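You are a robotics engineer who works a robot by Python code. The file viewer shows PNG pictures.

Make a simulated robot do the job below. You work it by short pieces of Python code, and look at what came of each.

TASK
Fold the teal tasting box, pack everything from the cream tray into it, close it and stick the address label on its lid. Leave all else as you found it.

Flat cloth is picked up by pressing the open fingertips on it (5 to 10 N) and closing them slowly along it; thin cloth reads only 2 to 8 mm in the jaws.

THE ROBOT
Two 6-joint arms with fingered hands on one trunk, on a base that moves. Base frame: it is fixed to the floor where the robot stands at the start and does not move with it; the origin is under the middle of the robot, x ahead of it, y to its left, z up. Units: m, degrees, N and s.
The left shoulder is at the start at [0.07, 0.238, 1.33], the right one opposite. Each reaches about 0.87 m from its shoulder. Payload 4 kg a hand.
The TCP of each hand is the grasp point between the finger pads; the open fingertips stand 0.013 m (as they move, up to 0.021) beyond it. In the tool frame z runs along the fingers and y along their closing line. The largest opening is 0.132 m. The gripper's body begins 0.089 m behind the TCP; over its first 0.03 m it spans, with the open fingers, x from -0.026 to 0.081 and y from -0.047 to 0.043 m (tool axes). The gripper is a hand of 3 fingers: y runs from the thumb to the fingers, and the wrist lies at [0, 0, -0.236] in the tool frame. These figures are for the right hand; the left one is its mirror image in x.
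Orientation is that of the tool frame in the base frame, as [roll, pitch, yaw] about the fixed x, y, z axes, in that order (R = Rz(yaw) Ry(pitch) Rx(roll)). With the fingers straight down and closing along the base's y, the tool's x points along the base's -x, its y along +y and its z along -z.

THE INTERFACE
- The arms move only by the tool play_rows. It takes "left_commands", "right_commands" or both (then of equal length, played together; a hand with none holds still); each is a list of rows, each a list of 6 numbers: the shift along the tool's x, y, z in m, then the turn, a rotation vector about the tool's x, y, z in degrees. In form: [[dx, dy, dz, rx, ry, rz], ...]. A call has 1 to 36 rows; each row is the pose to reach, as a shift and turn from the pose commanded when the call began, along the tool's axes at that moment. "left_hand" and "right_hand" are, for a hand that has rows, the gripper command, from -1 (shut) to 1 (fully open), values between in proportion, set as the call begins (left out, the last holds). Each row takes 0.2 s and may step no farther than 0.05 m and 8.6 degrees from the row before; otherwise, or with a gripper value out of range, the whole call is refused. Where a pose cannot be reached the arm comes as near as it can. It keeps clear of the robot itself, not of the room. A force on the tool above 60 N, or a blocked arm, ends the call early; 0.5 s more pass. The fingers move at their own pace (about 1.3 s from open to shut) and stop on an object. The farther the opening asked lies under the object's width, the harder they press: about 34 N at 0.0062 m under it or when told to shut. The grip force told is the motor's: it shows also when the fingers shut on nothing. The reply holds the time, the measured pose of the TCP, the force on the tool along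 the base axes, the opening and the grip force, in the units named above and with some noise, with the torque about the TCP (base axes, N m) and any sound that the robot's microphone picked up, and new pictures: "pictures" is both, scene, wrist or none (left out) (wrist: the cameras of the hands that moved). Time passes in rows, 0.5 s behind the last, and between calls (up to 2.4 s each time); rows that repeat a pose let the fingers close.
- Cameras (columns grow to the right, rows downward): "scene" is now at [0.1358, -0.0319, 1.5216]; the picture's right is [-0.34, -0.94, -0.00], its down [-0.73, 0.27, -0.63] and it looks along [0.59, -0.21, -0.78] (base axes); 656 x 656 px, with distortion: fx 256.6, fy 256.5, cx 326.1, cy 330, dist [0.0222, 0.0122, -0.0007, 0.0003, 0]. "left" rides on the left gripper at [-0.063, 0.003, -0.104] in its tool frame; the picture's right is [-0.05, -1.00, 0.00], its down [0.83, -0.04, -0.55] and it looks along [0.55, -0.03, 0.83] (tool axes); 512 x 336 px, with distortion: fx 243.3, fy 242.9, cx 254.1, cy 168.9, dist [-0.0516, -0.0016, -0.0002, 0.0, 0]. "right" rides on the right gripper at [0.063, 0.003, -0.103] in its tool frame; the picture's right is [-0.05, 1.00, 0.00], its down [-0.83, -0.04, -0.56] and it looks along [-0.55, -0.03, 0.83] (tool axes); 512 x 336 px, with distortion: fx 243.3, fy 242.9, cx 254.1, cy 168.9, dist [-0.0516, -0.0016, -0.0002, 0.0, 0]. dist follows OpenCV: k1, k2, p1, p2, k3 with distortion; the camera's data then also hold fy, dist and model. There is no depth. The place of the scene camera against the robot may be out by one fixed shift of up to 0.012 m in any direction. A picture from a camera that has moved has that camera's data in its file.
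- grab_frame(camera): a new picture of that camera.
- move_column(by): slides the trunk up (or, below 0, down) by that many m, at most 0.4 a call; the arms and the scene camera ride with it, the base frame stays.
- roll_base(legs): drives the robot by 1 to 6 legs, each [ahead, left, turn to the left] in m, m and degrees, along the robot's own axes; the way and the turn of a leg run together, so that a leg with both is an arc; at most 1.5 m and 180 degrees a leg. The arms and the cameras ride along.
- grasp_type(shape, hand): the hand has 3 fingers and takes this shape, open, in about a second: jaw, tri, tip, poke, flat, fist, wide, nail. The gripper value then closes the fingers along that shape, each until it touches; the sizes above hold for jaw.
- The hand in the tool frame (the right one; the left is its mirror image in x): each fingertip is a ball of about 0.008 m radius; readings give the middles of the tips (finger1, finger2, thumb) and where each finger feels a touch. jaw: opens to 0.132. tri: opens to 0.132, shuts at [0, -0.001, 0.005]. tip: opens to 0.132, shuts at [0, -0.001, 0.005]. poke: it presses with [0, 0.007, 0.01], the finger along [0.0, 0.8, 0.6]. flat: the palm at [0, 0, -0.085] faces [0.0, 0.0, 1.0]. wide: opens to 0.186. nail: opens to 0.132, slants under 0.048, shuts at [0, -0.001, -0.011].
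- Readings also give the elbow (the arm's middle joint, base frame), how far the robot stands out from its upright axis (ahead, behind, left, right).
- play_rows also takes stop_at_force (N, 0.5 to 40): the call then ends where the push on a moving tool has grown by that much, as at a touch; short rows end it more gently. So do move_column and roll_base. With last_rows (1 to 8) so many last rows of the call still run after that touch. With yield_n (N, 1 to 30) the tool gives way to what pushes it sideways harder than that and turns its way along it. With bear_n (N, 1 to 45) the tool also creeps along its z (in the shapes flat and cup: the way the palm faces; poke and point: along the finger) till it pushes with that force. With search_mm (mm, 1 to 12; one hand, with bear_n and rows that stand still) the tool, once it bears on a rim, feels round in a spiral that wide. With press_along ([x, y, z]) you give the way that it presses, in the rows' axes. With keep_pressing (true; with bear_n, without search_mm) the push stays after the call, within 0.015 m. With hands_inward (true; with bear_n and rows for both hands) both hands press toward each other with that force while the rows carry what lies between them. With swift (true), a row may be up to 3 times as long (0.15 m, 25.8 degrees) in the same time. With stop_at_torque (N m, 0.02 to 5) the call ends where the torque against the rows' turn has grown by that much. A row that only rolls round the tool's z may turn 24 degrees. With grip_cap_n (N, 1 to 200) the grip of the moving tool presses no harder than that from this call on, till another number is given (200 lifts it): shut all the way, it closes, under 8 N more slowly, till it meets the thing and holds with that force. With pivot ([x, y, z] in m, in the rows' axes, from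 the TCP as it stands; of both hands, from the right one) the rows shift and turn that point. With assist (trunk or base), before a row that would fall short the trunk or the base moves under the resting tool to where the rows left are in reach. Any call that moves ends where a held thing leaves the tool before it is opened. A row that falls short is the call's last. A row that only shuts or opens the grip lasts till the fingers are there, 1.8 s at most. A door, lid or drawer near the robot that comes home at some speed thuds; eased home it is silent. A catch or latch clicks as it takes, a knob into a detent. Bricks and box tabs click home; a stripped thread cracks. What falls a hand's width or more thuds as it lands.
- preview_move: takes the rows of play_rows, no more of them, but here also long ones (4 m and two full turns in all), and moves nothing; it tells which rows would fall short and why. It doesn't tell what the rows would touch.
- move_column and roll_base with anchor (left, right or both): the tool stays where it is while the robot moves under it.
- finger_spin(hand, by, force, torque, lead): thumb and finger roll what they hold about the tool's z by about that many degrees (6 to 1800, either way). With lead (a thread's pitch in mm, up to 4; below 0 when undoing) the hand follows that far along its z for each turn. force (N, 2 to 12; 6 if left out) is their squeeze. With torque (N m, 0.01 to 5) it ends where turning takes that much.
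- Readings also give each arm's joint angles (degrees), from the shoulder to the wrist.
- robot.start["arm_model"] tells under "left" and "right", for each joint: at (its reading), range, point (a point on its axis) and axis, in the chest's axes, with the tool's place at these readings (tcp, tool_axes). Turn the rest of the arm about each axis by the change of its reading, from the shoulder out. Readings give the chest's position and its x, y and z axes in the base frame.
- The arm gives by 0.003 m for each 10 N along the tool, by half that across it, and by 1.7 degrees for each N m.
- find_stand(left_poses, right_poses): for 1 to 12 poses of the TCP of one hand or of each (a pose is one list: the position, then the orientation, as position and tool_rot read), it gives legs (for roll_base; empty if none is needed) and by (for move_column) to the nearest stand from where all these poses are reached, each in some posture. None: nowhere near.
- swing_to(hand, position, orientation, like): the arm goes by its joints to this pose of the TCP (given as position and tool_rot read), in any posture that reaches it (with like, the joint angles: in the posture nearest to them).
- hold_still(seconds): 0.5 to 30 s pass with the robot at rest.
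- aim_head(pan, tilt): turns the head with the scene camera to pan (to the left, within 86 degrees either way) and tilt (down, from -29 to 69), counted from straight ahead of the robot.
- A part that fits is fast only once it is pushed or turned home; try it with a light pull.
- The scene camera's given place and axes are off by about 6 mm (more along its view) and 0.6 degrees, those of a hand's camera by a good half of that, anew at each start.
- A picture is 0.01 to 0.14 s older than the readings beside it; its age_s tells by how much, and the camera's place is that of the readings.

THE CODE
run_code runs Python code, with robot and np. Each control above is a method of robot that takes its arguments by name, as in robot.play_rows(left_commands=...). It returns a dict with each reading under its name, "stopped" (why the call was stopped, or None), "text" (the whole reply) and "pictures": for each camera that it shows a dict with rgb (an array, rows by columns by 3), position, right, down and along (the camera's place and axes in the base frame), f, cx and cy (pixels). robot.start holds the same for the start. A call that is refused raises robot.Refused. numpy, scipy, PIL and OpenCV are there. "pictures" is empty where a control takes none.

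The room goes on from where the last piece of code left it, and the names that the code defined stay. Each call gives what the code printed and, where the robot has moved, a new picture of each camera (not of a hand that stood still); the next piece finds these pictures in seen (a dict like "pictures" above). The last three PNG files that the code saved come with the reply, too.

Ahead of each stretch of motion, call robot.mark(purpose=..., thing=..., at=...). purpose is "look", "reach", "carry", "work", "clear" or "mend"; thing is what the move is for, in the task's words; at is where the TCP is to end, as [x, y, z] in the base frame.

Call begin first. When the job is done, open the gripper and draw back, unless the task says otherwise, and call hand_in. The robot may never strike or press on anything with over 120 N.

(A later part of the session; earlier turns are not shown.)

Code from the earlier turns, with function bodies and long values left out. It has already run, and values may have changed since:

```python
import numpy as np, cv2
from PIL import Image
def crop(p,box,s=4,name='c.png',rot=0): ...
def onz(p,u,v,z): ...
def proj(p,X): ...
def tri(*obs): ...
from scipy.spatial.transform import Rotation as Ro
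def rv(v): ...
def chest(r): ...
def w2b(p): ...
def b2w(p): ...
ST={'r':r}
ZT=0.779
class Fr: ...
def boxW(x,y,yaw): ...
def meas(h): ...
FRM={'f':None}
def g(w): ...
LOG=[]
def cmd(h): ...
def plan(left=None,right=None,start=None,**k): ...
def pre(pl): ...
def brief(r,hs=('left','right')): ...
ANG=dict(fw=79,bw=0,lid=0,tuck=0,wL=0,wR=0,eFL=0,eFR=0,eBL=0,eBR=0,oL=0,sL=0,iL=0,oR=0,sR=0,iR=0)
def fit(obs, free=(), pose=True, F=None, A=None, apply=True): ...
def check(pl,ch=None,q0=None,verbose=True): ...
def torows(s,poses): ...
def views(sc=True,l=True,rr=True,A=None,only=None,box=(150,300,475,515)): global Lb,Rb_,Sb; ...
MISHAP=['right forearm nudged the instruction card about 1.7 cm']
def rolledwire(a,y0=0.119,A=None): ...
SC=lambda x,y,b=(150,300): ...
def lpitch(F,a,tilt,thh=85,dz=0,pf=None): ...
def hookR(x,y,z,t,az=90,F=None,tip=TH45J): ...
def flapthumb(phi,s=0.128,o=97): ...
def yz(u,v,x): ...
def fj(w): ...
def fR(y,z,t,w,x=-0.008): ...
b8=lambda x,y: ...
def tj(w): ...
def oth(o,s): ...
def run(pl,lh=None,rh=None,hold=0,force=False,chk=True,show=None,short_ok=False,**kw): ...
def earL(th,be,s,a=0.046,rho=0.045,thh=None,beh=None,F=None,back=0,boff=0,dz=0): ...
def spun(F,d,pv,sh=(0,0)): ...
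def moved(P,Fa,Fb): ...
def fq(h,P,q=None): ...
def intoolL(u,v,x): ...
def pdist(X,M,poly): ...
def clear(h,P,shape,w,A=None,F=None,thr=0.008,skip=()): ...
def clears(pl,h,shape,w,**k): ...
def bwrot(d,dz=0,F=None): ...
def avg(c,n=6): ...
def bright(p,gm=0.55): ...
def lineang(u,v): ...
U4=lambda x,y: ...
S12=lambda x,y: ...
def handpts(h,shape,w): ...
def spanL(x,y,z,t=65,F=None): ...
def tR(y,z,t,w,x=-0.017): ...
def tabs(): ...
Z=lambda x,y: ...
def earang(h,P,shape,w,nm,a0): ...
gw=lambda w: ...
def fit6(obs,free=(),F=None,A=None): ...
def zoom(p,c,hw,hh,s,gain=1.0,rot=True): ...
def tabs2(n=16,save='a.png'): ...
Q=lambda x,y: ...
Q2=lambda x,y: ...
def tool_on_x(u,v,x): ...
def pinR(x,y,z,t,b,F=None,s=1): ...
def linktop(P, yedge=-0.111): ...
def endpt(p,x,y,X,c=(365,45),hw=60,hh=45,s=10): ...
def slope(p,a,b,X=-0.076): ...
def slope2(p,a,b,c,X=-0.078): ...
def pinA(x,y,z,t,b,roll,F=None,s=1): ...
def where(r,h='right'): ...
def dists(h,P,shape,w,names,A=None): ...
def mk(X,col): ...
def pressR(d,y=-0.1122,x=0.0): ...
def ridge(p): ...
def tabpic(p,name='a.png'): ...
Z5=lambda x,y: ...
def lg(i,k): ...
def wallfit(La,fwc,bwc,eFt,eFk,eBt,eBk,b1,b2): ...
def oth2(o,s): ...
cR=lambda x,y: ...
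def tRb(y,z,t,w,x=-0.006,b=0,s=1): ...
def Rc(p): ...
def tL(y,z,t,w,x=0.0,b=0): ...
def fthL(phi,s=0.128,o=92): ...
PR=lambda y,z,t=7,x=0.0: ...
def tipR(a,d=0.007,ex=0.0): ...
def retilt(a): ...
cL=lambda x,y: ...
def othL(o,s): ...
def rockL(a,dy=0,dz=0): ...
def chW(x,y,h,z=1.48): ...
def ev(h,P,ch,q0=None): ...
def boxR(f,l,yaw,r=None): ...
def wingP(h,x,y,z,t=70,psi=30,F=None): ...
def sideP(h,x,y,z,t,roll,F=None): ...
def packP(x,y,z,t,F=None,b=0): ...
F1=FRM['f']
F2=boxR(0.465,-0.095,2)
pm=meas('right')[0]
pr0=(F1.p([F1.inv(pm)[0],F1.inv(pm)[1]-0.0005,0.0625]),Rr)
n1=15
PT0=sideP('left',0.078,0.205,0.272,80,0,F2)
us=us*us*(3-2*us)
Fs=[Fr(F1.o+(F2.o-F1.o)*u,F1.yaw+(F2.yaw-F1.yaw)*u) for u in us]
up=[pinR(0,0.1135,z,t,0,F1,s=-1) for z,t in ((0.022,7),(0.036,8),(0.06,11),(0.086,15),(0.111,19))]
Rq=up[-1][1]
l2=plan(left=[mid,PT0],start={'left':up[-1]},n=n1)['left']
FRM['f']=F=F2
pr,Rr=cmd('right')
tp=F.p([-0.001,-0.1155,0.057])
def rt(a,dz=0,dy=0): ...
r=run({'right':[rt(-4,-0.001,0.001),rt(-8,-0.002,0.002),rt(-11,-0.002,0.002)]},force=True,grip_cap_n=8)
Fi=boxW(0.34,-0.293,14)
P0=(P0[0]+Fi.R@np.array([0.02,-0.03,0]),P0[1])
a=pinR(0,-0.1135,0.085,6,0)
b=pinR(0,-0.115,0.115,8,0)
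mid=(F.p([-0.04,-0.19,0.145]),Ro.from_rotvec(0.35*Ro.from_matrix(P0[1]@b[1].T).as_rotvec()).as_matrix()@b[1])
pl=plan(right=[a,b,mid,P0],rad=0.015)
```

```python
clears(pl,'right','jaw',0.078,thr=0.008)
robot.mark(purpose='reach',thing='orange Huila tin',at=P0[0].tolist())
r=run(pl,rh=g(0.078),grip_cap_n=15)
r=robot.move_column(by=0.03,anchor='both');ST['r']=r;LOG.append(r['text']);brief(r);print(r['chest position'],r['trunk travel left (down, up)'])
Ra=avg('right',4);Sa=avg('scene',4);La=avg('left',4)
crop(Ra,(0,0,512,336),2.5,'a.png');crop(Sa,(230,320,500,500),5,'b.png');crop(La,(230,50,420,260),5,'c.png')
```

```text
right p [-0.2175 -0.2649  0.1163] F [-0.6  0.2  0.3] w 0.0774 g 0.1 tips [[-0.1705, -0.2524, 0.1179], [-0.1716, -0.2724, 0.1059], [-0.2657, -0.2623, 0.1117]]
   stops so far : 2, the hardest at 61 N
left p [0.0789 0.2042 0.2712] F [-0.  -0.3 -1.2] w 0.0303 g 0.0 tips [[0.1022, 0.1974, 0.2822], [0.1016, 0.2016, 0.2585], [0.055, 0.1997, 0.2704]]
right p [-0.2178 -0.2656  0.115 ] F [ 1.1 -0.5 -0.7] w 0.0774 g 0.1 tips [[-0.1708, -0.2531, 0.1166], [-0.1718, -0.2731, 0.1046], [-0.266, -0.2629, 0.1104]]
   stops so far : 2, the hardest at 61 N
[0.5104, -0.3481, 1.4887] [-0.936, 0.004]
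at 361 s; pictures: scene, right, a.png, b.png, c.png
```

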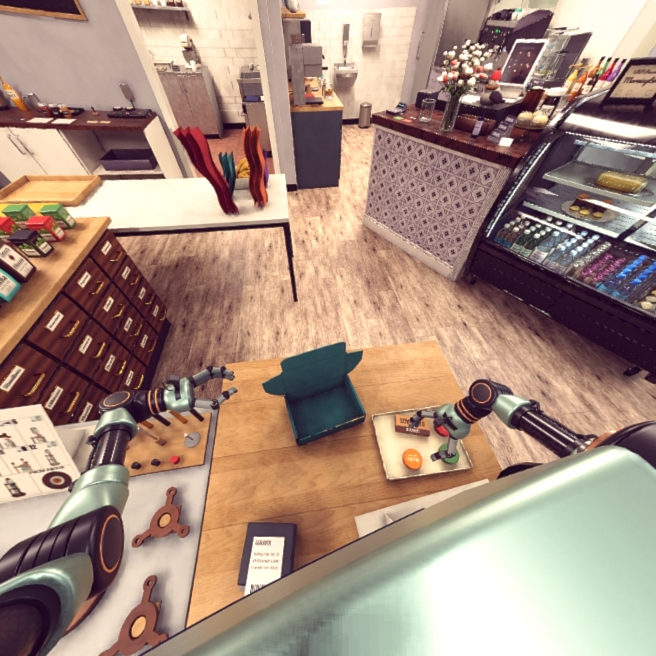

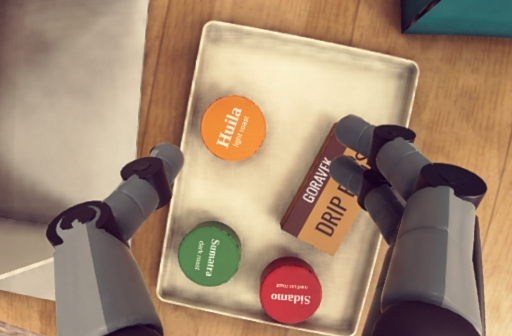

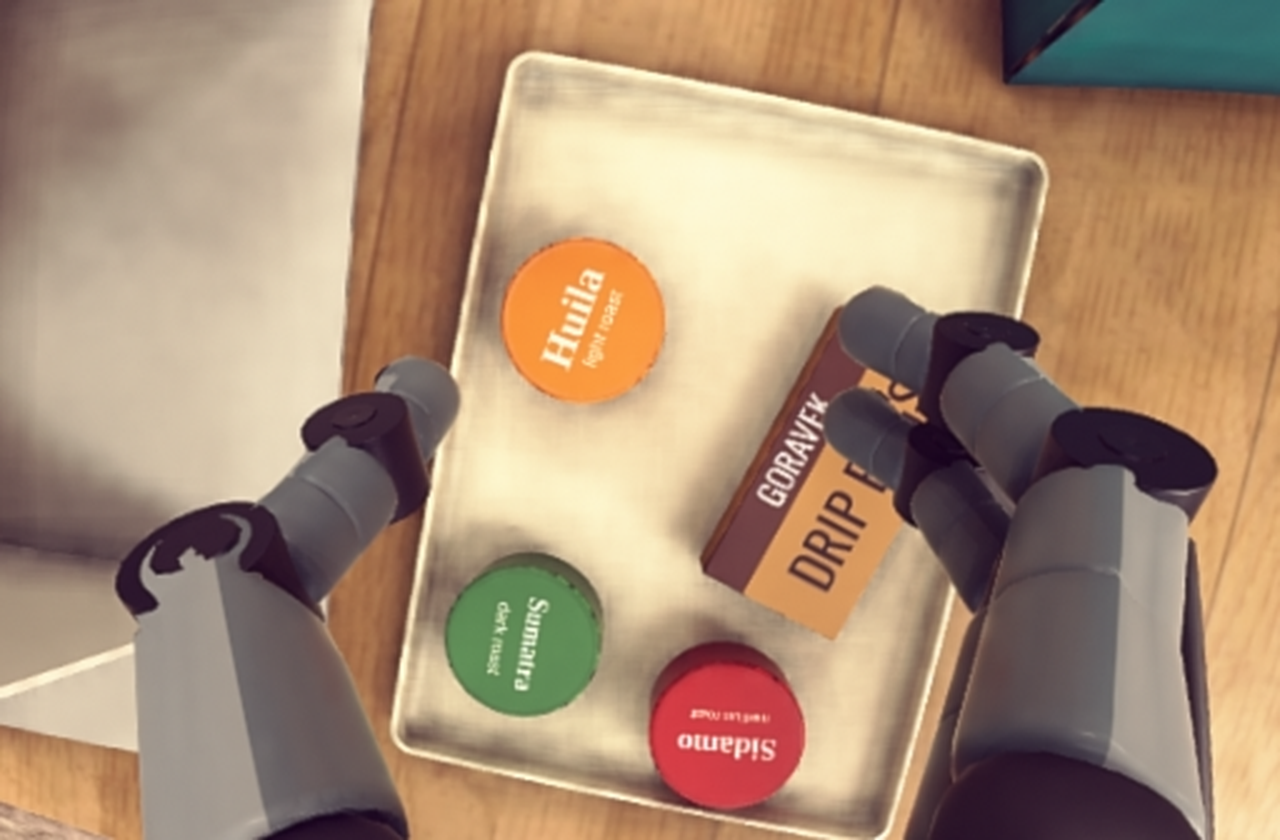

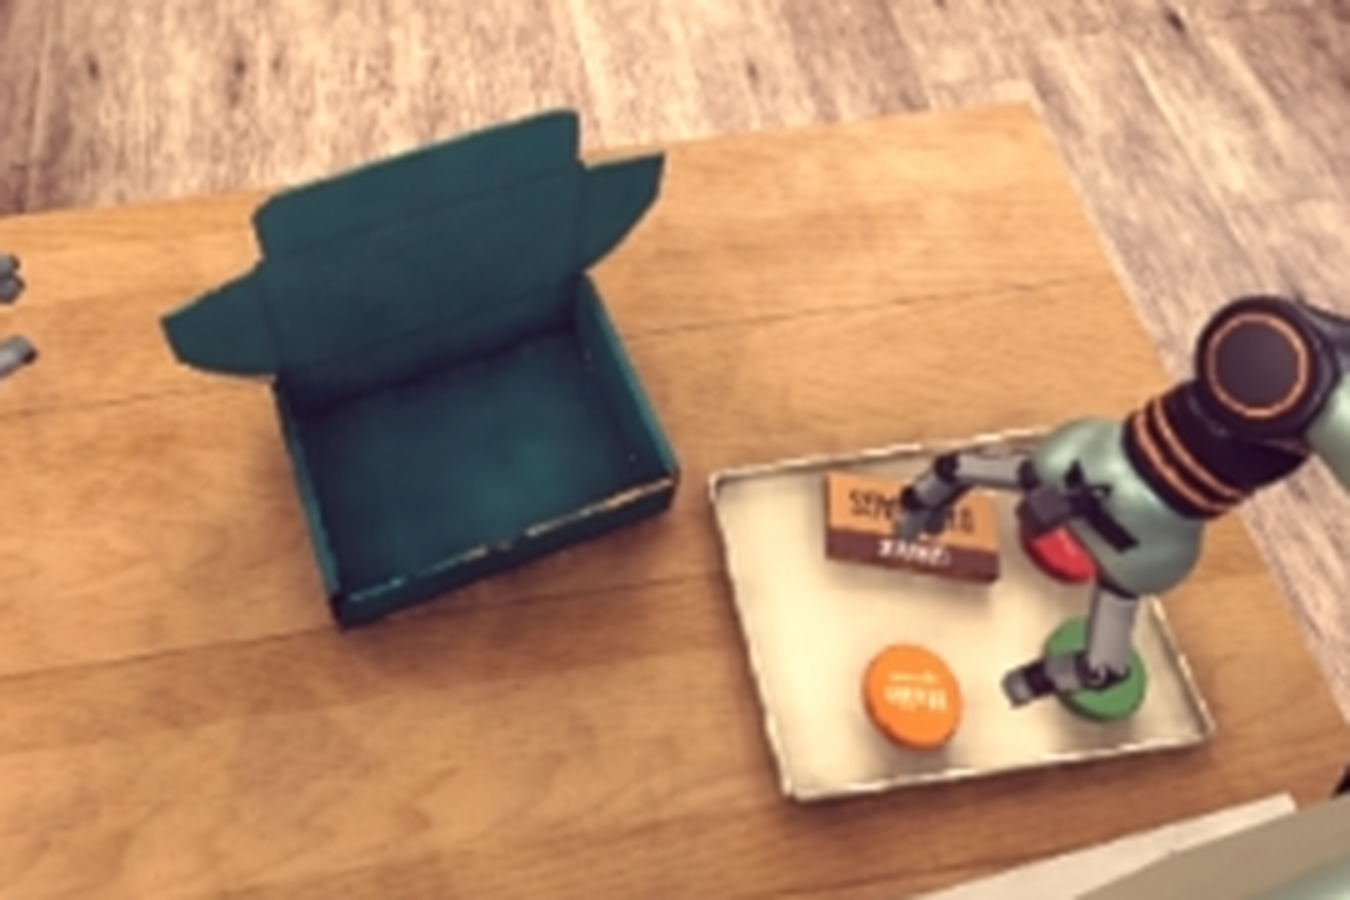

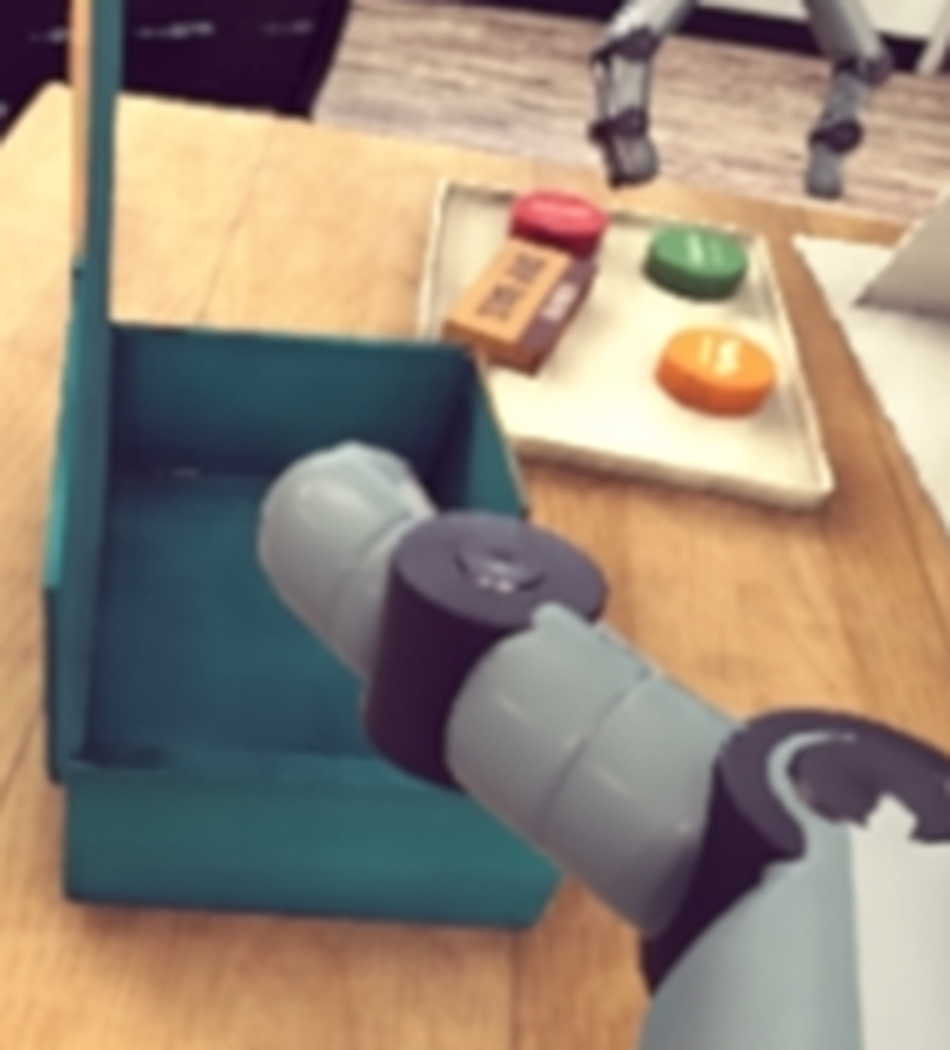

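```python
R25=lambda x,y,c=True:((x+.5)/2.5-.5-(6.0 if c else 0),(y+.5)/2.5-.5)
S5=lambda x,y:(230+(x+.5)/5-.5,320+(y+.5)/5-.5)
L5=lambda x,y:(230+(x+.5)/5-.5,50+(y+.5)/5-.5)
for c in(False,True):
  print('corr',c)
  for nm,ob in(('huila',[(Ra,*R25(583,320,c)),(Sa,*S5(913,692)),(La,*L5(717,355))]),('sum',[(Ra,*R25(523,637,c)),(La,*L5(697,248))]),('sid',[(Ra,*R25(727,735,c)),(La,*L5(558,212))]),
   ('pack nr',[(Ra,*R25(706,571,c)),(Sa,*S5(997,575)),(La,*L5(592,258))]),('pack fr',[(Ra,*R25(832,638,c)),(La,*L5(511,238))]),('pack nl',[(Ra,*R25(840,310,c)),(Sa,*S5(828,553)),(La,*L5(533,347))]),('pack fl',[(Sa,*S5(826,473)),(La,*L5(445,322))]),
   ('tray nl',[(Ra,*R25(522,56,c)),(Sa,*S5(788,797)),(La,*L5(829,488))]),('tray fl',[(Ra,*R25(1043,160,c)),(Sa,*S5(712,481))]),('tray nr',[(Ra,*R25(398,747,c)),(Sa,*S5(1211,738))])):
    X,e=tri(*ob);print(' ',nm,b2w(X),e)
for nm,c_,d in(('h',(583,320),163),('su',(523,637),154),('si',(727,735),152)):
    for z in(0.80,0.805):
        a=onz(Ra,*R25(c_[0]-d/2,c_[1]),z);b=onz(Ra,*R25(c_[0]+d/2,c_[1]),z);print(nm,z,round(np.linalg.norm(a-b),4),b2w((a+b)/2))
# tin height from its side seen in the hand camera
for z in(0.783,0.785):
    b=onz(Ra,*R25(727,643),z);print(z,b2w(b),[b2w(onz(Ra,*R25(727,663),zz)).round(4) for zz in(0.80,0.805,0.81)])
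obs=[(Sa,S5(163,320),'wL',(.064,-.118)),(Sa,S5(664,155),'wR',(.064,.118)),(Sa,S5(676,472),'oR',(.074,-.078)),(Sa,S5(345,627),'oL',(0,.078)),(Sa,S5(335,603),'oL',(.074,.078)),(Ra,R25(1008,84),'oR',(.074,-.078)),(La,L5(66,897),'oL',(0,-.078)),(La,L5(530,925),'oL',(0,.078)),(La,L5(477,348),'oR',(.074,-.078))]
fit(obs,free=('lid',),apply=False)
```

```text
corr False
  huila [ 0.341  -0.2961  0.8083] [0.001, 0.0032, 0.0038]
  sum [ 0.3437 -0.4067  0.8151] [0.0029, 0.0029]
  sid [ 0.4215 -0.4313  0.8097] [0.0042, 0.0042]
  pack nr [ 0.401  -0.373   0.8111] [0.0035, 0.0034, 0.0069]
  pack fr [ 0.4494 -0.3889  0.8083] [0.0033, 0.0033]
  pack nl [ 0.431  -0.2739  0.8028] [0.0056, 0.0049, 0.0084]
  pack fl [ 0.4822 -0.2841  0.8063] [0.002, 0.002]
  tray nl [ 0.2979 -0.2067  0.7984] [0.0026, 0.0044, 0.0031]
  tray fl [ 0.4897 -0.2064  0.7934] [0.0007, 0.0007]
  tray nr [ 0.2942 -0.4766  0.7844] [0.0013, 0.0013]
corr True
  huila [ 0.3393 -0.2966  0.8086] [0.0042, 0.0027, 0.0051]
  sum [ 0.3408 -0.4086  0.8142] [0.0052, 0.0052]
  sid [ 0.419  -0.4347  0.8073] [0.0063, 0.0063]
  pack nr [ 0.3993 -0.3739  0.8106] [0.0066, 0.0023, 0.0083]
  pack fr [ 0.4472 -0.3917  0.8059] [0.0054, 0.0054]
  pack nl [ 0.4294 -0.2746  0.8019] [0.0088, 0.0049, 0.0098]
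  pack fl [ 0.4822 -0.2841  0.8063] [0.002, 0.002]
  tray nl [ 0.2961 -0.2074  0.7987] [0.0029, 0.0045, 0.0034]
  tray fl [ 0.4883 -0.2064  0.7905] [0.003, 0.003]
  tray nr [ 0.2924 -0.4698  0.7967] [0.0008, 0.0008]
h 0.8 0.0575 [ 0.3335 -0.2968  0.8   ]
h 0.805 0.0562 [ 0.3343 -0.2971  0.805 ]
su 0.8 0.0573 [ 0.3332 -0.4145  0.8   ]
su 0.805 0.056 [ 0.334  -0.4121  0.805 ]
si 0.8 0.0563 [ 0.4144 -0.436   0.8   ]
si 0.805 0.0549 [ 0.4133 -0.4331  0.805 ]
0.783 [ 0.4101 -0.408   0.783 ] [array([ 0.4085, -0.4084,  0.8   ]), array([ 0.4076, -0.4062,  0.805 ]), array([ 0.4066, -0.4039,  0.81  ])]
0.785 [ 0.4097 -0.4072  0.785 ] [array([ 0.4085, -0.4084,  0.8   ]), array([ 0.4076, -0.4062,  0.805 ]), array([ 0.4066, -0.4039,  0.81  ])]
shift [-0.0233 -0.0687] dyaw -6.1 {'lid': np.float64(-15.3)} res px [10.9 12.2 13.1  8.5  8.8 17.2 15.5 10.2 13.3] W [ 0.5078 -0.0782] 7.8
at 361 s; pictures: none, as the robot has not moved
```

```python
obs[5]=(Ra,R25(1008,84),'oR',(0,-.078))
F=fit(obs,free=('lid',))
def pickP(x,y,z,a,t,b=0):
    Fi=boxW(x,y,a);return packP(0,0,z-ZT,t,Fi,b)
ITEMS={'huila':(0.338,-0.2965,50,25),'sumatra':(0.337,-0.411,50,15),'sidamo':(0.417,-0.433,5,10),'pack':(0.440,-0.331,-17,15)}
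ch=chest(ST['r']);q0=ST['r']['right_joint angles']
for k,(x,y,a,t) in ITEMS.items():
    for z in(0.803,0.85,0.90):
        q,e,cd,j2=ev('right',pickP(x,y,z,a,t),ch,q0);print(k,z,'e%.0f card %.0f j2 %.0f'%(e*1000,cd*1000,j2),q.round(0))
for y,t in((0.056,25),(-0.004,15),(-0.064,10)):
    for z in(0.023,0.12):
        P=packP(0,y,z,t);q,e,cd,j2=ev('right',P,ch,[20,0,0,60,10,-70,0]);print(y,z,'e%.0f card %.0f j2 %.1f'%(e*1000,cd*1000,j2),q.round(0),clear('right',P,'jaw',0.064,thr=0.012))
```

```text
shift [ 0.0028 -0.0413] dyaw -2.9 {'lid': np.float64(-0.4)} res px [1.7 2.4 2.1 2.1 0.5 2.2 0.1 1.5 1. ] W [ 0.5266 -0.0453] 11.0
huila 0.803 e0 card 39 j2 33 [-12.  24.   0.  70.  44. -80. -53.]
huila 0.85 e0 card 58 j2 38 [-17.  28.   0.  83.  48. -85. -46.]
huila 0.9 e0 card 87 j2 44 [-21.  34.   0.  95.  54. -88. -39.]
sumatra 0.803 e0 card 54 j2 45 [-19.  35.   0.  69.  52. -67. -58.]
sumatra 0.85 e0 card 87 j2 52 [-26.  42.   0.  82.  57. -69. -50.]
sumatra 0.9 e0 card 89 j2 62 [-33.  52.   0.  93.  64. -68. -42.]
sidamo 0.803 e0 card 72 j2 45 [-11.  36.   0.  60.  55. -59. -20.]
sidamo 0.85 e0 card 97 j2 52 [-18.  43.   0.  74.  59. -62. -11.]
sidamo 0.9 e0 card 139 j2 61 [-26.  52.   0.  85.  65. -62.  -3.]
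pack 0.803 e0 card 53 j2 37 [-12.  28.   0.  70.  49. -57.  10.]
pack 0.85 e0 card 74 j2 43 [-17.  33.   0.  83.  50. -61.  18.]
pack 0.9 e0 card 108 j2 50 [-22.  41.   0.  94.  54. -64.  26.]
0.056 0.023 e0 card 116 j2 4.3 [ 22.  -6.   0.  37.  23. -60.  -9.] base-f20t 1, fw-th2 10, bw-f22 10, lid-f12 11, table-f20t 3
0.056 0.12 e0 card 76 j2 2.1 [ 11.  -7.   0.  71.  18. -82.  -0.] 
-0.004 0.023 e0 card 102 j2 5.7 [ 18.  -4.   0.  46.  13. -64.  -4.] base-f20t 3, fw-th2 10, bw-f22 10, lid-f12 11, table-f20t 5
-0.004 0.12 e0 card 74 j2 4.6 [ 10.  -5.   0.  75.  10. -85.   1.] 
-0.064 0.023 e0 card 99 j2 9.8 [ 17.   0.   0.  48.  11. -66.  -4.] base-f20t 4, fw-th2 10, bw-f22 10, lid-f12 11, sR-f22 12, iR-f22 12, table-f20t 6
-0.064 0.12 e0 card 75 j2 9.9 [ 10.   0.   0.  77.  10. -87.   0.]
at 361 s; pictures: none, as the robot has not moved
```

```python
MISHAP.append('box shifted 4 cm when the right hand left it')
ITEMS['huila']=(0.338,-0.2965,50,20)
x,y,a,t=ITEMS['huila'];P=pickP(x,y,0.845,a,t)
pl=plan(right=[P]);check(pl)
robot.mark(purpose='reach',thing='orange Huila tin',at=pickP(x,y,0.803,a,t)[0].tolist())
r=run(pl,rh=g(0.072))
def tincheck(x,y,name='a.png',zt=0.804,rad=0.028):
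    Ra=avg('right',3);im=cv2.resize(Ra['rgb'],None,fx=2.5,fy=2.5,interpolation=cv2.INTER_CUBIC)
    th=np.linspace(0,2*np.pi,60);X=np.array([w2b([x+rad*np.cos(a),y+rad*np.sin(a),zt]) for a in th])
    uv=(proj(Ra,X)+[6,0]+.5)*2.5-.5;cv2.polylines(im,[np.round(uv).astype(np.int32)],True,(0,255,255),1,cv2.LINE_AA)
    Image.fromarray(im).save(name);return Ra
Ra=tincheck(x,y)
```

```text
right 6 rows ikerr 0.000 card 0.054 rods 0.677 q [-20.  27.   0.  87.  43. -81. -44.] j2margin 37 j4min 87 |j5|max 73 |j6| 70-81 |j7|max 44
right p [-0.2337 -0.2105  0.0678] F [0.3 0.1 1. ] w 0.0717 g 0.0 tips [[-0.2078, -0.1724, 0.0675], [-0.1933, -0.1906, 0.0596], [-0.2697, -0.2374, 0.0644]]
   stops so far : 2, the hardest at 61 N
at 362 s; pictures: scene, right, a.png
```

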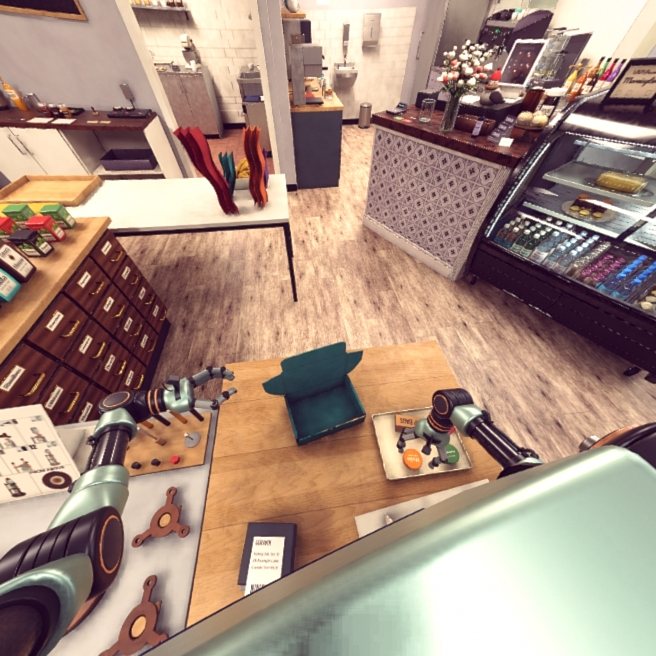

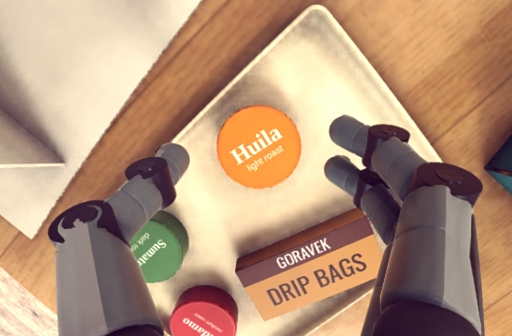

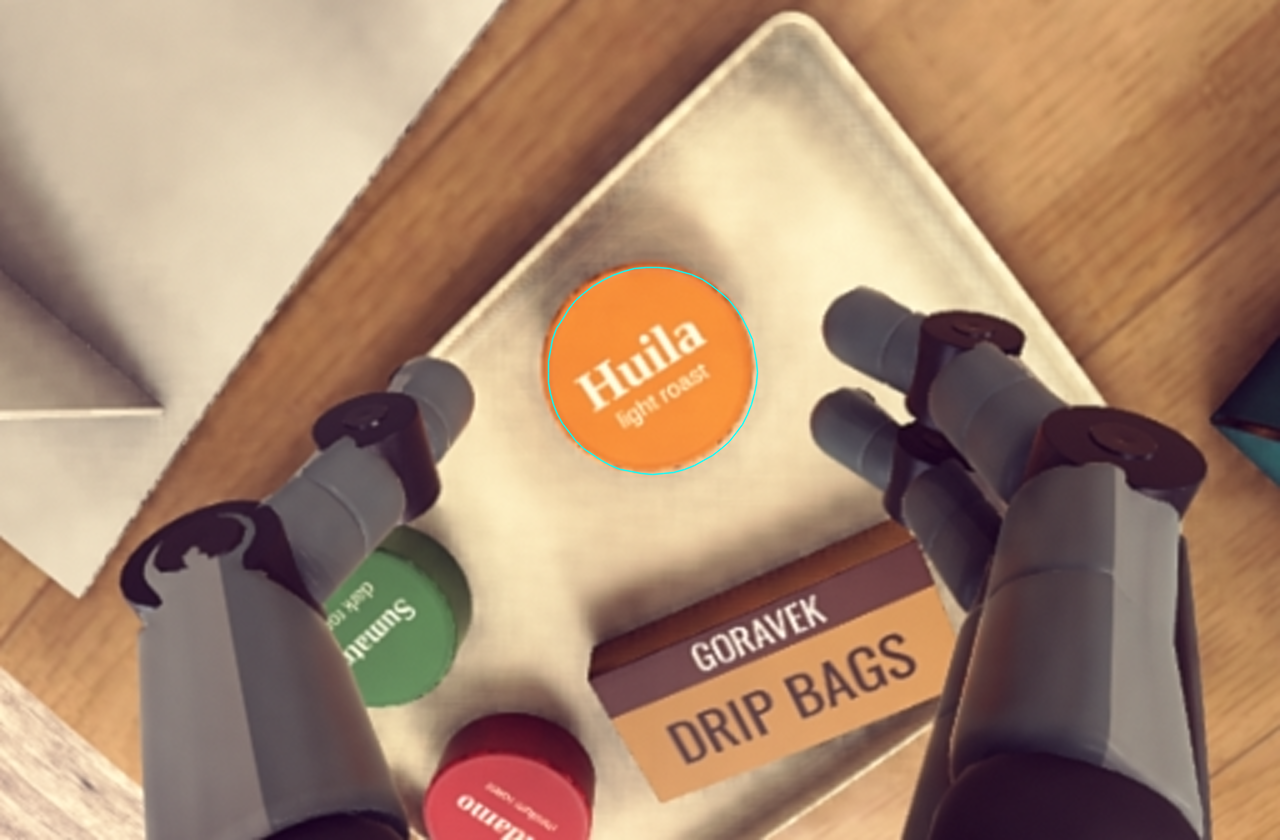

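```python
Rh=Ra
x,y=0.3375,-0.297
pl=plan(right=[pickP(x,y,0.8025,a,t)],v=0.02)
r=run(pl,rh=g(0.068))
r=run({'right':[cmd('right')]*2},rh=-1,grip_cap_n=12,force=True)
print([b2w(F.p(v)) for v in []],r.get('right_touch'))
```

```text
right p [-0.2338 -0.2114  0.0233] F [-0.8 -0.3  2.4] w 0.0672 g 0.1 tips [[-0.209, -0.1752, 0.0224], [-0.1956, -0.1924, 0.0146], [-0.268, -0.2377, 0.0188]]
   touch [None, [-0.1938, -0.1924, 0.0045], None]
   stops so far : 2, the hardest at 61 N
right p [-0.2342 -0.2117  0.024 ] Fmean [0.31 0.47 2.44] w 0.049 g 11.9 tips [[-0.2169, -0.1799, 0.0232], [-0.2008, -0.197, 0.0154], [-0.2596, -0.2311, 0.02]]
   touch [[-0.219, -0.1867, 0.023], [-0.2032, -0.1991, 0.0117], [-0.2556, -0.2272, 0.0188]]
   stops so far : 2, the hardest at 61 N
[] [[0.0089, 0.0275, 0.0045], [-0.0134, 0.0319, 0.0084], [-0.0004, -0.0264, 0.0052]]
at 366 s; pictures: scene, right
```

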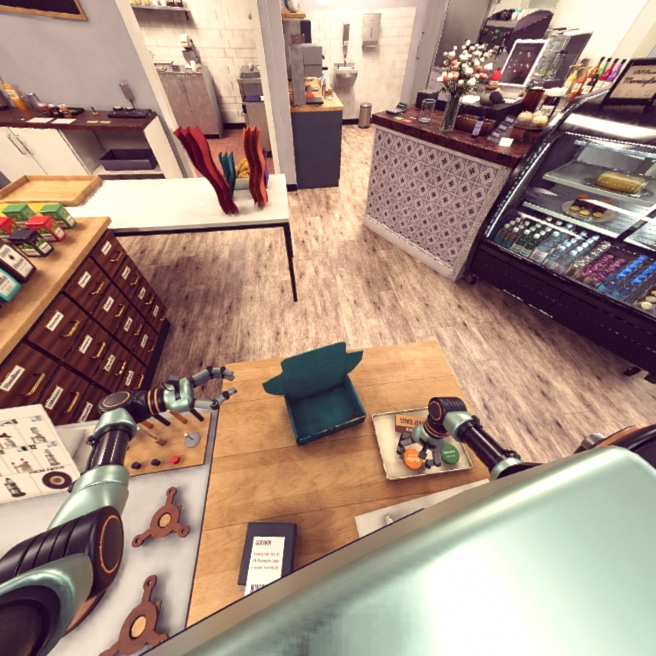

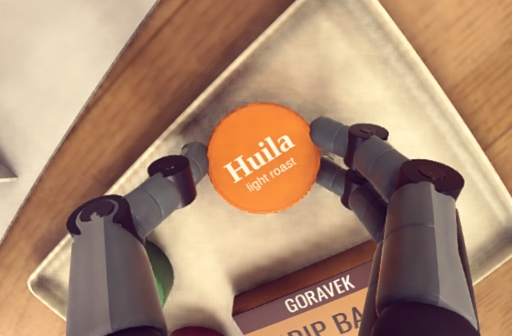

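```python
def slerp(Ra_,Rb,u): return Ro.from_rotvec(u*Ro.from_matrix(Rb@Ra_.T).as_rotvec()).as_matrix()@Ra_
def carry(y,z,t,x=0.0,zhover=None):
    F=FRM['f'];p0,R0=cmd('right');b=F.inv(p0);Pe=packP(x,y,z,t);Re=Pe[1]
    e=np.array([x,y,0]);m=lambda u,zz:F.p([b[0]+(x-b[0])*u,b[1]+(y-b[1])*u,zz])
    wp=[(m(0,b[2]+0.035),R0),(m(0.25,0.135),slerp(R0,Re,0.3)),(F.p([x-0.02,y-0.03,0.138]),slerp(R0,Re,0.92)),(F.p([x,y,0.105]),Re),(F.p([x,y,zhover or z+0.012]),Re)]
    pl=plan(right=wp,rad=0.02,v=0.036)
    if zhover is None: pl['right']+=[(F.p([x,y,z+0.005]),Re),Pe]
    return pl
pl=carry(0.058,0.0245,20);check(pl);clears(pl,'right','jaw',0.05,thr=0.012)
robot.mark(purpose='carry',thing='orange Huila tin',at=pl['right'][-1][0].tolist())
r=run(pl,force=True)
views(False,False,True,ANG)
```

```text
right 17 rows ikerr 0.000 card 0.043 rods 0.319 q [ 20.  -8.   0.  40.  15. -61.  -4.] j2margin 0 j4min 40 |j5|max 43 |j6| 61-95 |j7|max 47
  row 16 base-f20t 9, table-f20t 11
  row 17 base-f20t 4, table-f20t 6
right p [-0.      0.0586  0.0232] F [-0.7 -0.6  0.2] w 0.049 g 11.4 tips [[0.0333, 0.0726, 0.0222], [0.0351, 0.0491, 0.0144], [-0.032, 0.0593, 0.0194]]
   touch [[0.0279, 0.0703, 0.0227], [0.0276, 0.0516, 0.0139], [-0.0262, 0.0605, 0.0186]]
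   stops so far : 2, the hardest at 61 N
at 369 s; pictures: scene, right, b.png
```

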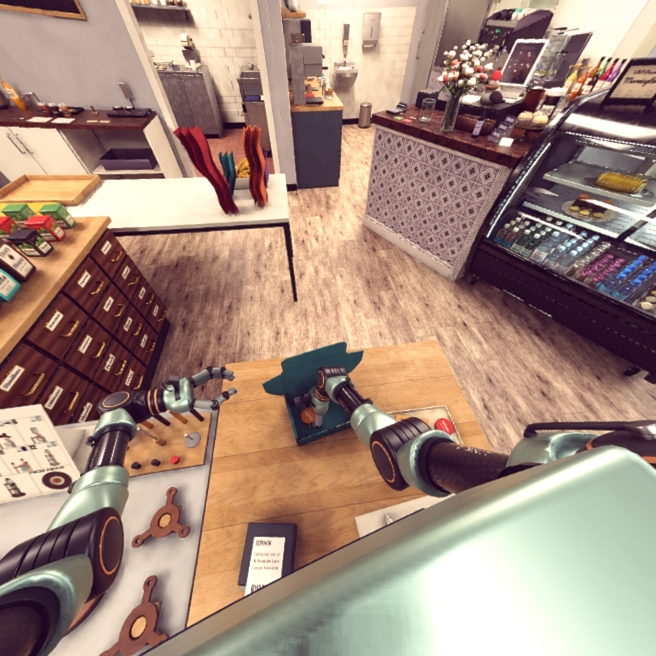

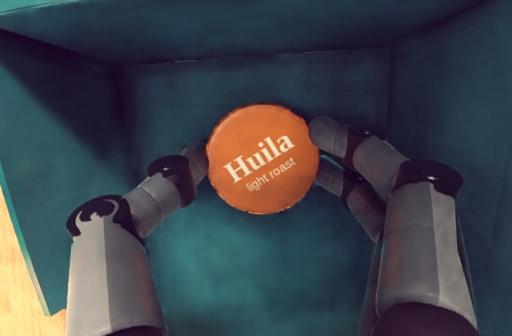

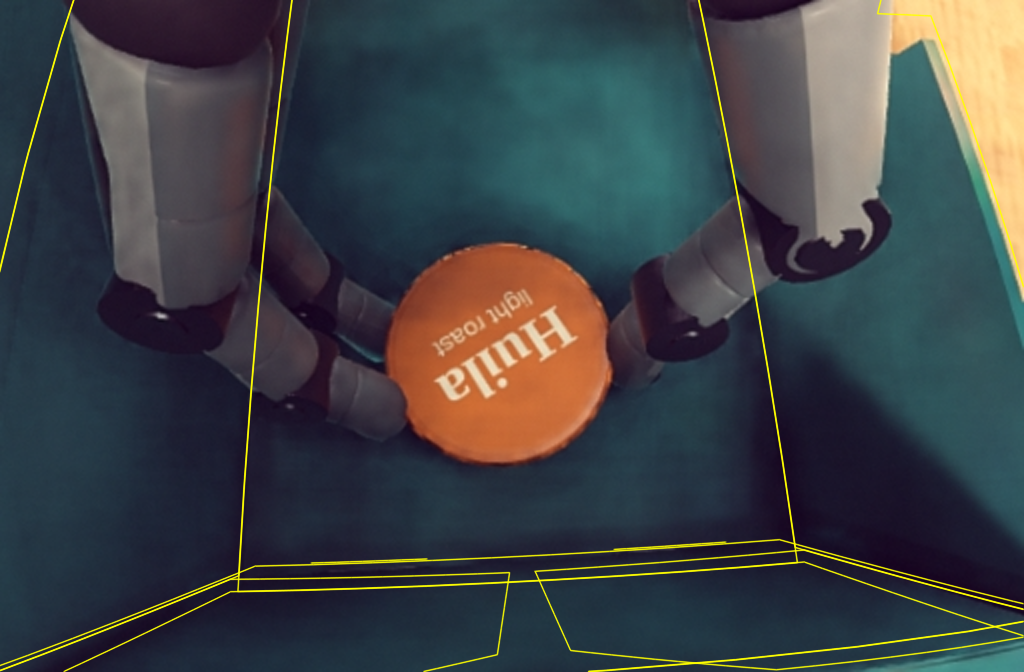

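```python
def leave(Pn):
    F=FRM['f'];p0,R0=cmd('right');b=F.inv(p0);e=F.inv(Pn[0]);m=lambda u,zz:F.p([b[0]+(e[0]-b[0])*u,b[1]+(e[1]-b[1])*u,zz])
    wp=[(m(0,0.115),R0),(m(0.12,0.142),slerp(R0,Pn[1],0.1)),(m(0.75,0.135),slerp(R0,Pn[1],0.8)),Pn]
    pl=plan(right=wp,rad=0.02,v=0.036,start={'right':(m(0,b[2]+0.001),R0)});pl['right']=[(m(0,b[2]+0.001),R0)]+pl['right'];return pl
ITEMS['sumatra']=(0.3365,-0.4115,50,14)
x,y,a,t=ITEMS['sumatra'];pl=leave(pickP(x,y,0.845,a,t));check(pl);clears(pl,'right','jaw',0.066,thr=0.009)
robot.mark(purpose='reach',thing='green Sumatra tin',at=pickP(x,y,0.802,a,t)[0].tolist())
r=run(pl,rh=g(0.066))
Ra=tincheck(x,y,rad=0.0285)
```

```text
right 18 rows ikerr 0.000 card 0.047 rods 0.319 q [-26.  42.   0.  81.  56. -68. -50.] j2margin 0 j4min 43 |j5|max 56 |j6| 62-94 |j7|max 50
  row 1 base-f20t 5, table-f20t 7
right p [-0.2568 -0.3235  0.0662] F [ 0.5 -0.9  0. ] w 0.0666 g 0.0 tips [[-0.2328, -0.2878, 0.0638], [-0.2188, -0.3059, 0.0593], [-0.2903, -0.349, 0.0622]]
   stops so far : 2, the hardest at 61 N
at 375 s; pictures: scene, right, a.png
```

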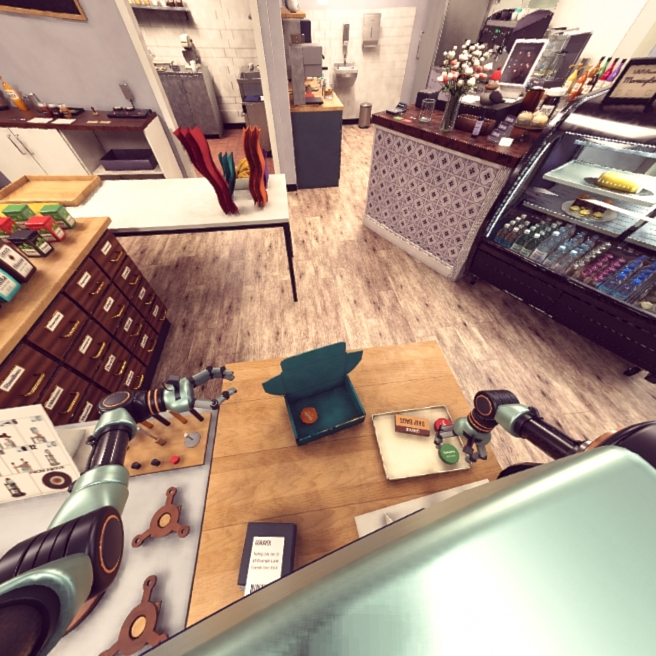

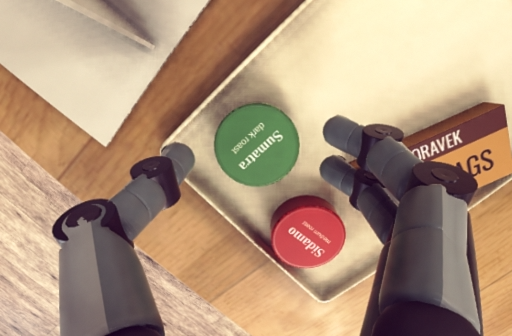

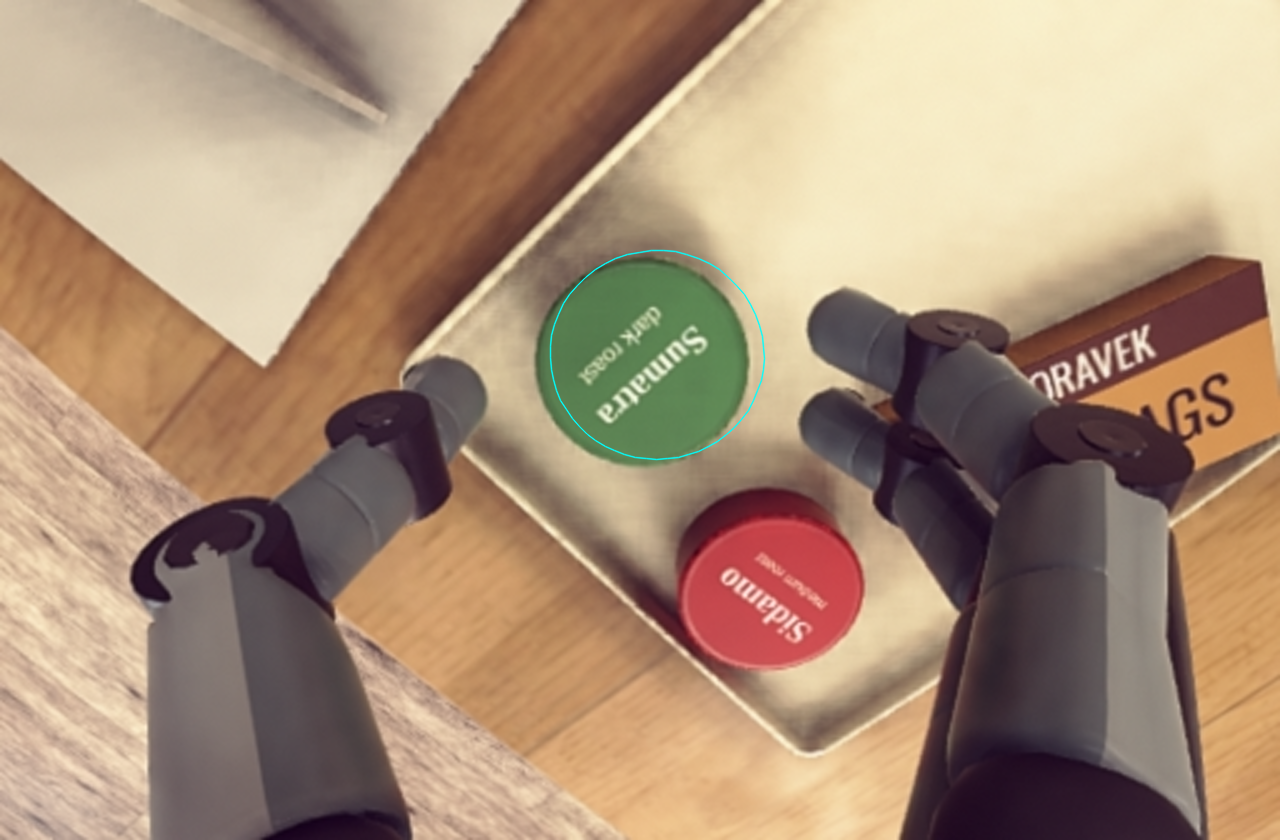

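```python
import inspect
print(b2w(onz(Ra,*R25(643,362),0.804)), b2w(onz(Ra,*R25(771,594),0.804)))
print(ITEMS)
print(b2w(meas('right')[0]))
```

```text
[ 0.3344 -0.4144  0.804 ] [ 0.4146 -0.4354  0.804 ]
{'huila': (0.338, -0.2965, 50, 20), 'sumatra': (0.3365, -0.4115, 50, 14), 'sidamo': (0.417, -0.433, 5, 10), 'pack': (0.44, -0.331, -17, 15)}
[ 0.3363 -0.4119  0.8452]
at 375 s; pictures: none, as the robot has not moved
```

```python
P=pickP(0.3355,-0.4145,0.8015,50,14)
robot.mark(purpose='reach',thing='Sumatra tin on the cream tray',at=[float(v) for v in P[0]])
r=run(plan(right=[P],v=0.02))
print(b2w(meas('right')[0]))
```

```text
right p [-0.2582 -0.3251  0.0224] F [-0.6  0.1  0.7] w 0.0661 g 0.0 tips [[-0.2342, -0.2895, 0.02], [-0.2202, -0.3075, 0.0155], [-0.2917, -0.3506, 0.0184]]
   touch [None, [-0.2187, -0.3079, 0.0056], None]
   stops so far : 2, the hardest at 61 N
[ 0.3353 -0.4137  0.8014]
at 376 s; pictures: scene, right
```

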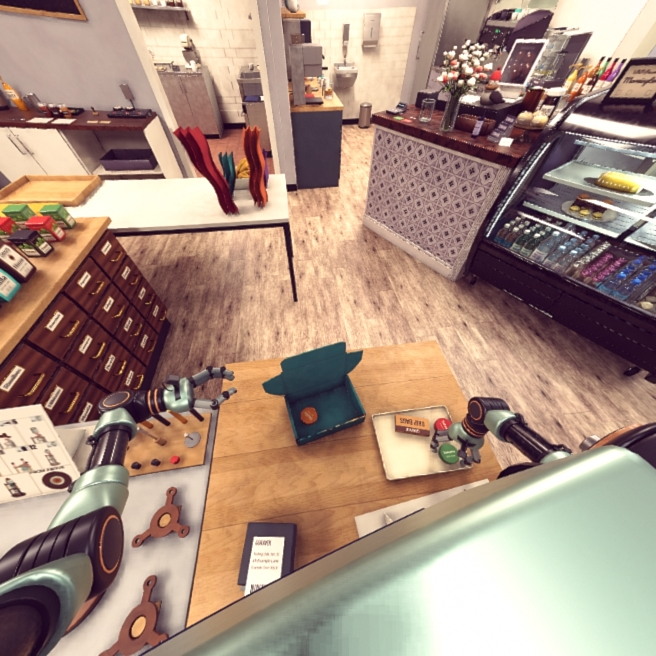

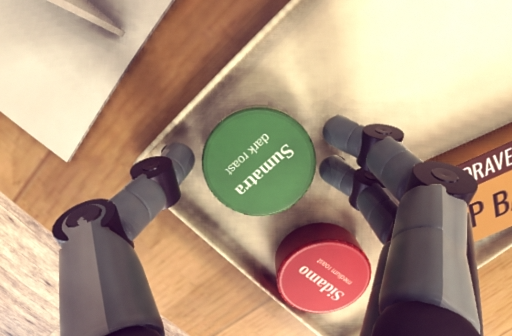

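```python
P=pickP(0.3355,-0.4145,0.8028,50,14)
r=run({'right':[P]*2},rh=-1,grip_cap_n=12,force=True)
print(r['text'][:1500])
```

```text
right p [-0.2586 -0.3252  0.0238] F [-0.2  0.1 -0.3] w 0.0506 g 1.4 tips [[-0.2418, -0.2955, 0.0218], [-0.2249, -0.3109, 0.0149], [-0.2861, -0.3467, 0.0188]]
   touch [[-0.2445, -0.3015, 0.0211], [-0.2312, -0.3152, 0.0149], [-0.2802, -0.3432, 0.0187]]
   stops so far : 2, the hardest at 61 N
time: 376.9
left_position: [1.037, -0.2075, 1.0506]
left_tool_rot: [179.6, 80.0, 94.4]
left_force: [0.4, -0.4, -0.3]
left_ft_torque: [-0.01, 0.02, 0.0]
left_width: 0.0303
left_finger_force: 0.0
left_shape: jaw
left_fingertips: [[-0.012, 0.0233, 0.0047], [0.0121, 0.0227, 0.0047], [0.0, -0.0239, 0.0045]]
left_joint angles: [26.7, 11.0, 0.0, 44.2, 88.9, -92.6, -19.4]
left_elbow: [0.7305, -0.0374, 1.2201]
right_position: [0.736, -0.7932, 0.8028]
right_tool_rot: [-179.8, -14.1, 131.1]
right_force: [-0.2, 0.1, -0.3]
right_ft_torque: [0.0, -0.03, -0.01]
right_width: 0.0506
right_finger_force: 1.4
right_shape: jaw
right_fingertips: [[0.0116, 0.0317, 0.0049], [-0.012, 0.0352, 0.006], [-0.0006, -0.0349, 0.0051]]
right_touch: [[0.0086, 0.0259, 0.0049], [-0.0114, 0.0276, 0.0062], [-0.0016, -0.0281, 0.005]]
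right_joint angles: [-20.2, 35.7, 0.0, 70.7, 51.5, -66.1, -56.6]
right_elbow: [0.5384, -0.7704, 1.2332]
right joints allow a turn about the tool's z of: [230.0, -110.0]
trunk travel left (down, up): [-0.936, 0.004]
robot x, y, heading: [0.5075, -0.3469, 2.9]
stands out: [0.595, 0.268, 0.391, 0.555]
chest position: [0.5104, -0.3487, 1.4881]
chest axes: [[0.9988, 0.0492, -0.0017], [-0.0492, 0.9988, 0.0006], [0.0017, -0.0005, 1.0]]
head pan, tilt: [-20.0, 51.1]
stops so far: 2, the hardest at 61 N
at 377 s; pictures: scene, right
```

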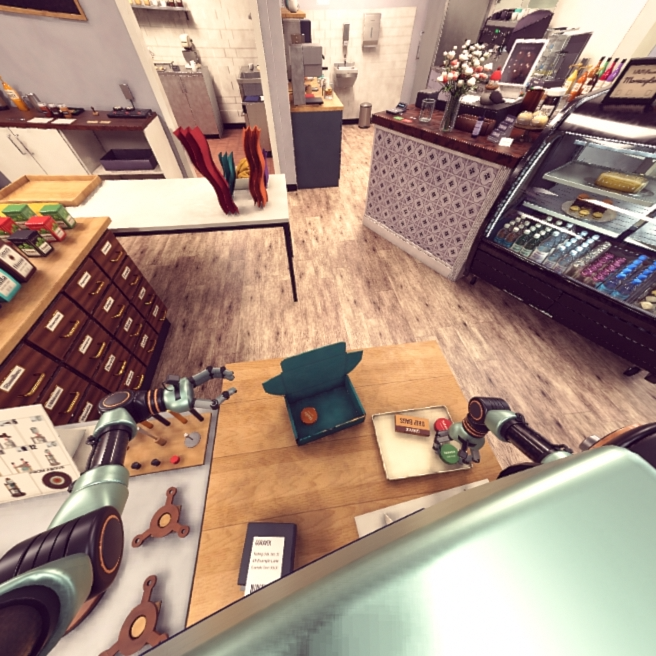

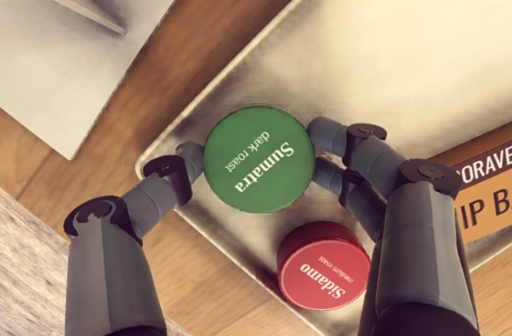

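```python
import re
for t in LOG[-9:]:
    m=lambda k:(re.search(k+r': (.*)',t).group(1) if re.search(k+r': (.*)',t) else None)
    print(m('time'),m('right_width'),m('right_finger_force'),m('right_position'))
pl=carry(-0.003,0.0245,14)
print(len(pl['right']));print(check(pl,verbose=False));print(pre(pl))
for p,R in pl['right']: print(np.round(FRM['f'].inv(p),4))
```

```text
359.5 0.0774 0.1 [0.7826, -0.7008, 0.8953]
360.6 0.0774 0.1 [0.7824, -0.7015, 0.894]
362.3 0.0717 0.0 [0.7568, -0.6777, 0.8468]
364.0 0.0672 0.1 [0.7568, -0.6786, 0.8023]
365.5 0.049 11.9 [0.7564, -0.6789, 0.803]
369.4 0.049 11.4 [0.9809, -0.4006, 0.8022]
374.9 0.0666 0.0 [0.7377, -0.7914, 0.8452]
376.1 0.0661 0.0 [0.7364, -0.7931, 0.8014]
376.9 0.0506 1.4 [0.736, -0.7932, 0.8028]
19
{'right': array([ 17.8961,  -4.3721,   0.    ,  46.7632,  10.9413, -64.6414,  -2.5404]), 'right_card': np.float64(0.05035487143295312), 'right_rod': np.float64(0.3634859240168128)}
[]
[-0.258  -0.3258  0.0426]
[-0.2477 -0.3129  0.0711]
[-0.2305 -0.2914  0.0913]
[-0.2133 -0.2699  0.1116]
[-0.1956 -0.2478  0.1304]
[-0.1744 -0.2218  0.1353]
[-0.1528 -0.1953  0.1357]
[-0.1311 -0.1689  0.1361]
[-0.1095 -0.1424  0.1365]
[-0.0879 -0.116   0.1368]
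[-0.0662 -0.0895  0.1372]
[-0.0446 -0.0631  0.1376]
[-0.0233 -0.0366  0.1357]
[-0.0072 -0.0138  0.1167]
[-0.     -0.0031  0.086 ]
[ 0.     -0.003   0.0519]
[ 0.     -0.003   0.0365]
[ 0.     -0.003   0.0295]
[ 0.     -0.003   0.0245]
at 377 s; pictures: scene
```

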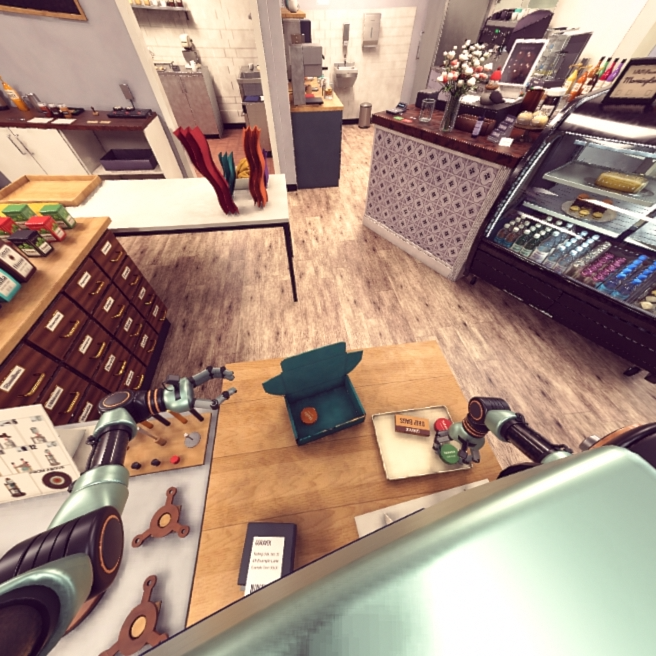

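```python
pl=carry(-0.001,0.0245,14)
pl['right']=[cmd('right')]+pl['right']
robot.mark(purpose='carry',thing='Sumatra tin into the tasting box',at=[float(v) for v in pl['right'][-1][0]])
r=run(pl)
```

```text
right p [-0.0005  0.0005  0.0235] F [ 0.7 -0.2 -0.2] w 0.0488 g 11.7 tips [[0.0304, 0.0137, 0.0214], [0.0334, -0.0099, 0.0157], [-0.0337, 0.002, 0.0205]]
   touch [[0.025, 0.0105, 0.0203], [0.0277, -0.0094, 0.0147], [-0.0275, 0.0011, 0.0196]]
   stops so far : 2, the hardest at 61 N
at 382 s; pictures: scene, right
```

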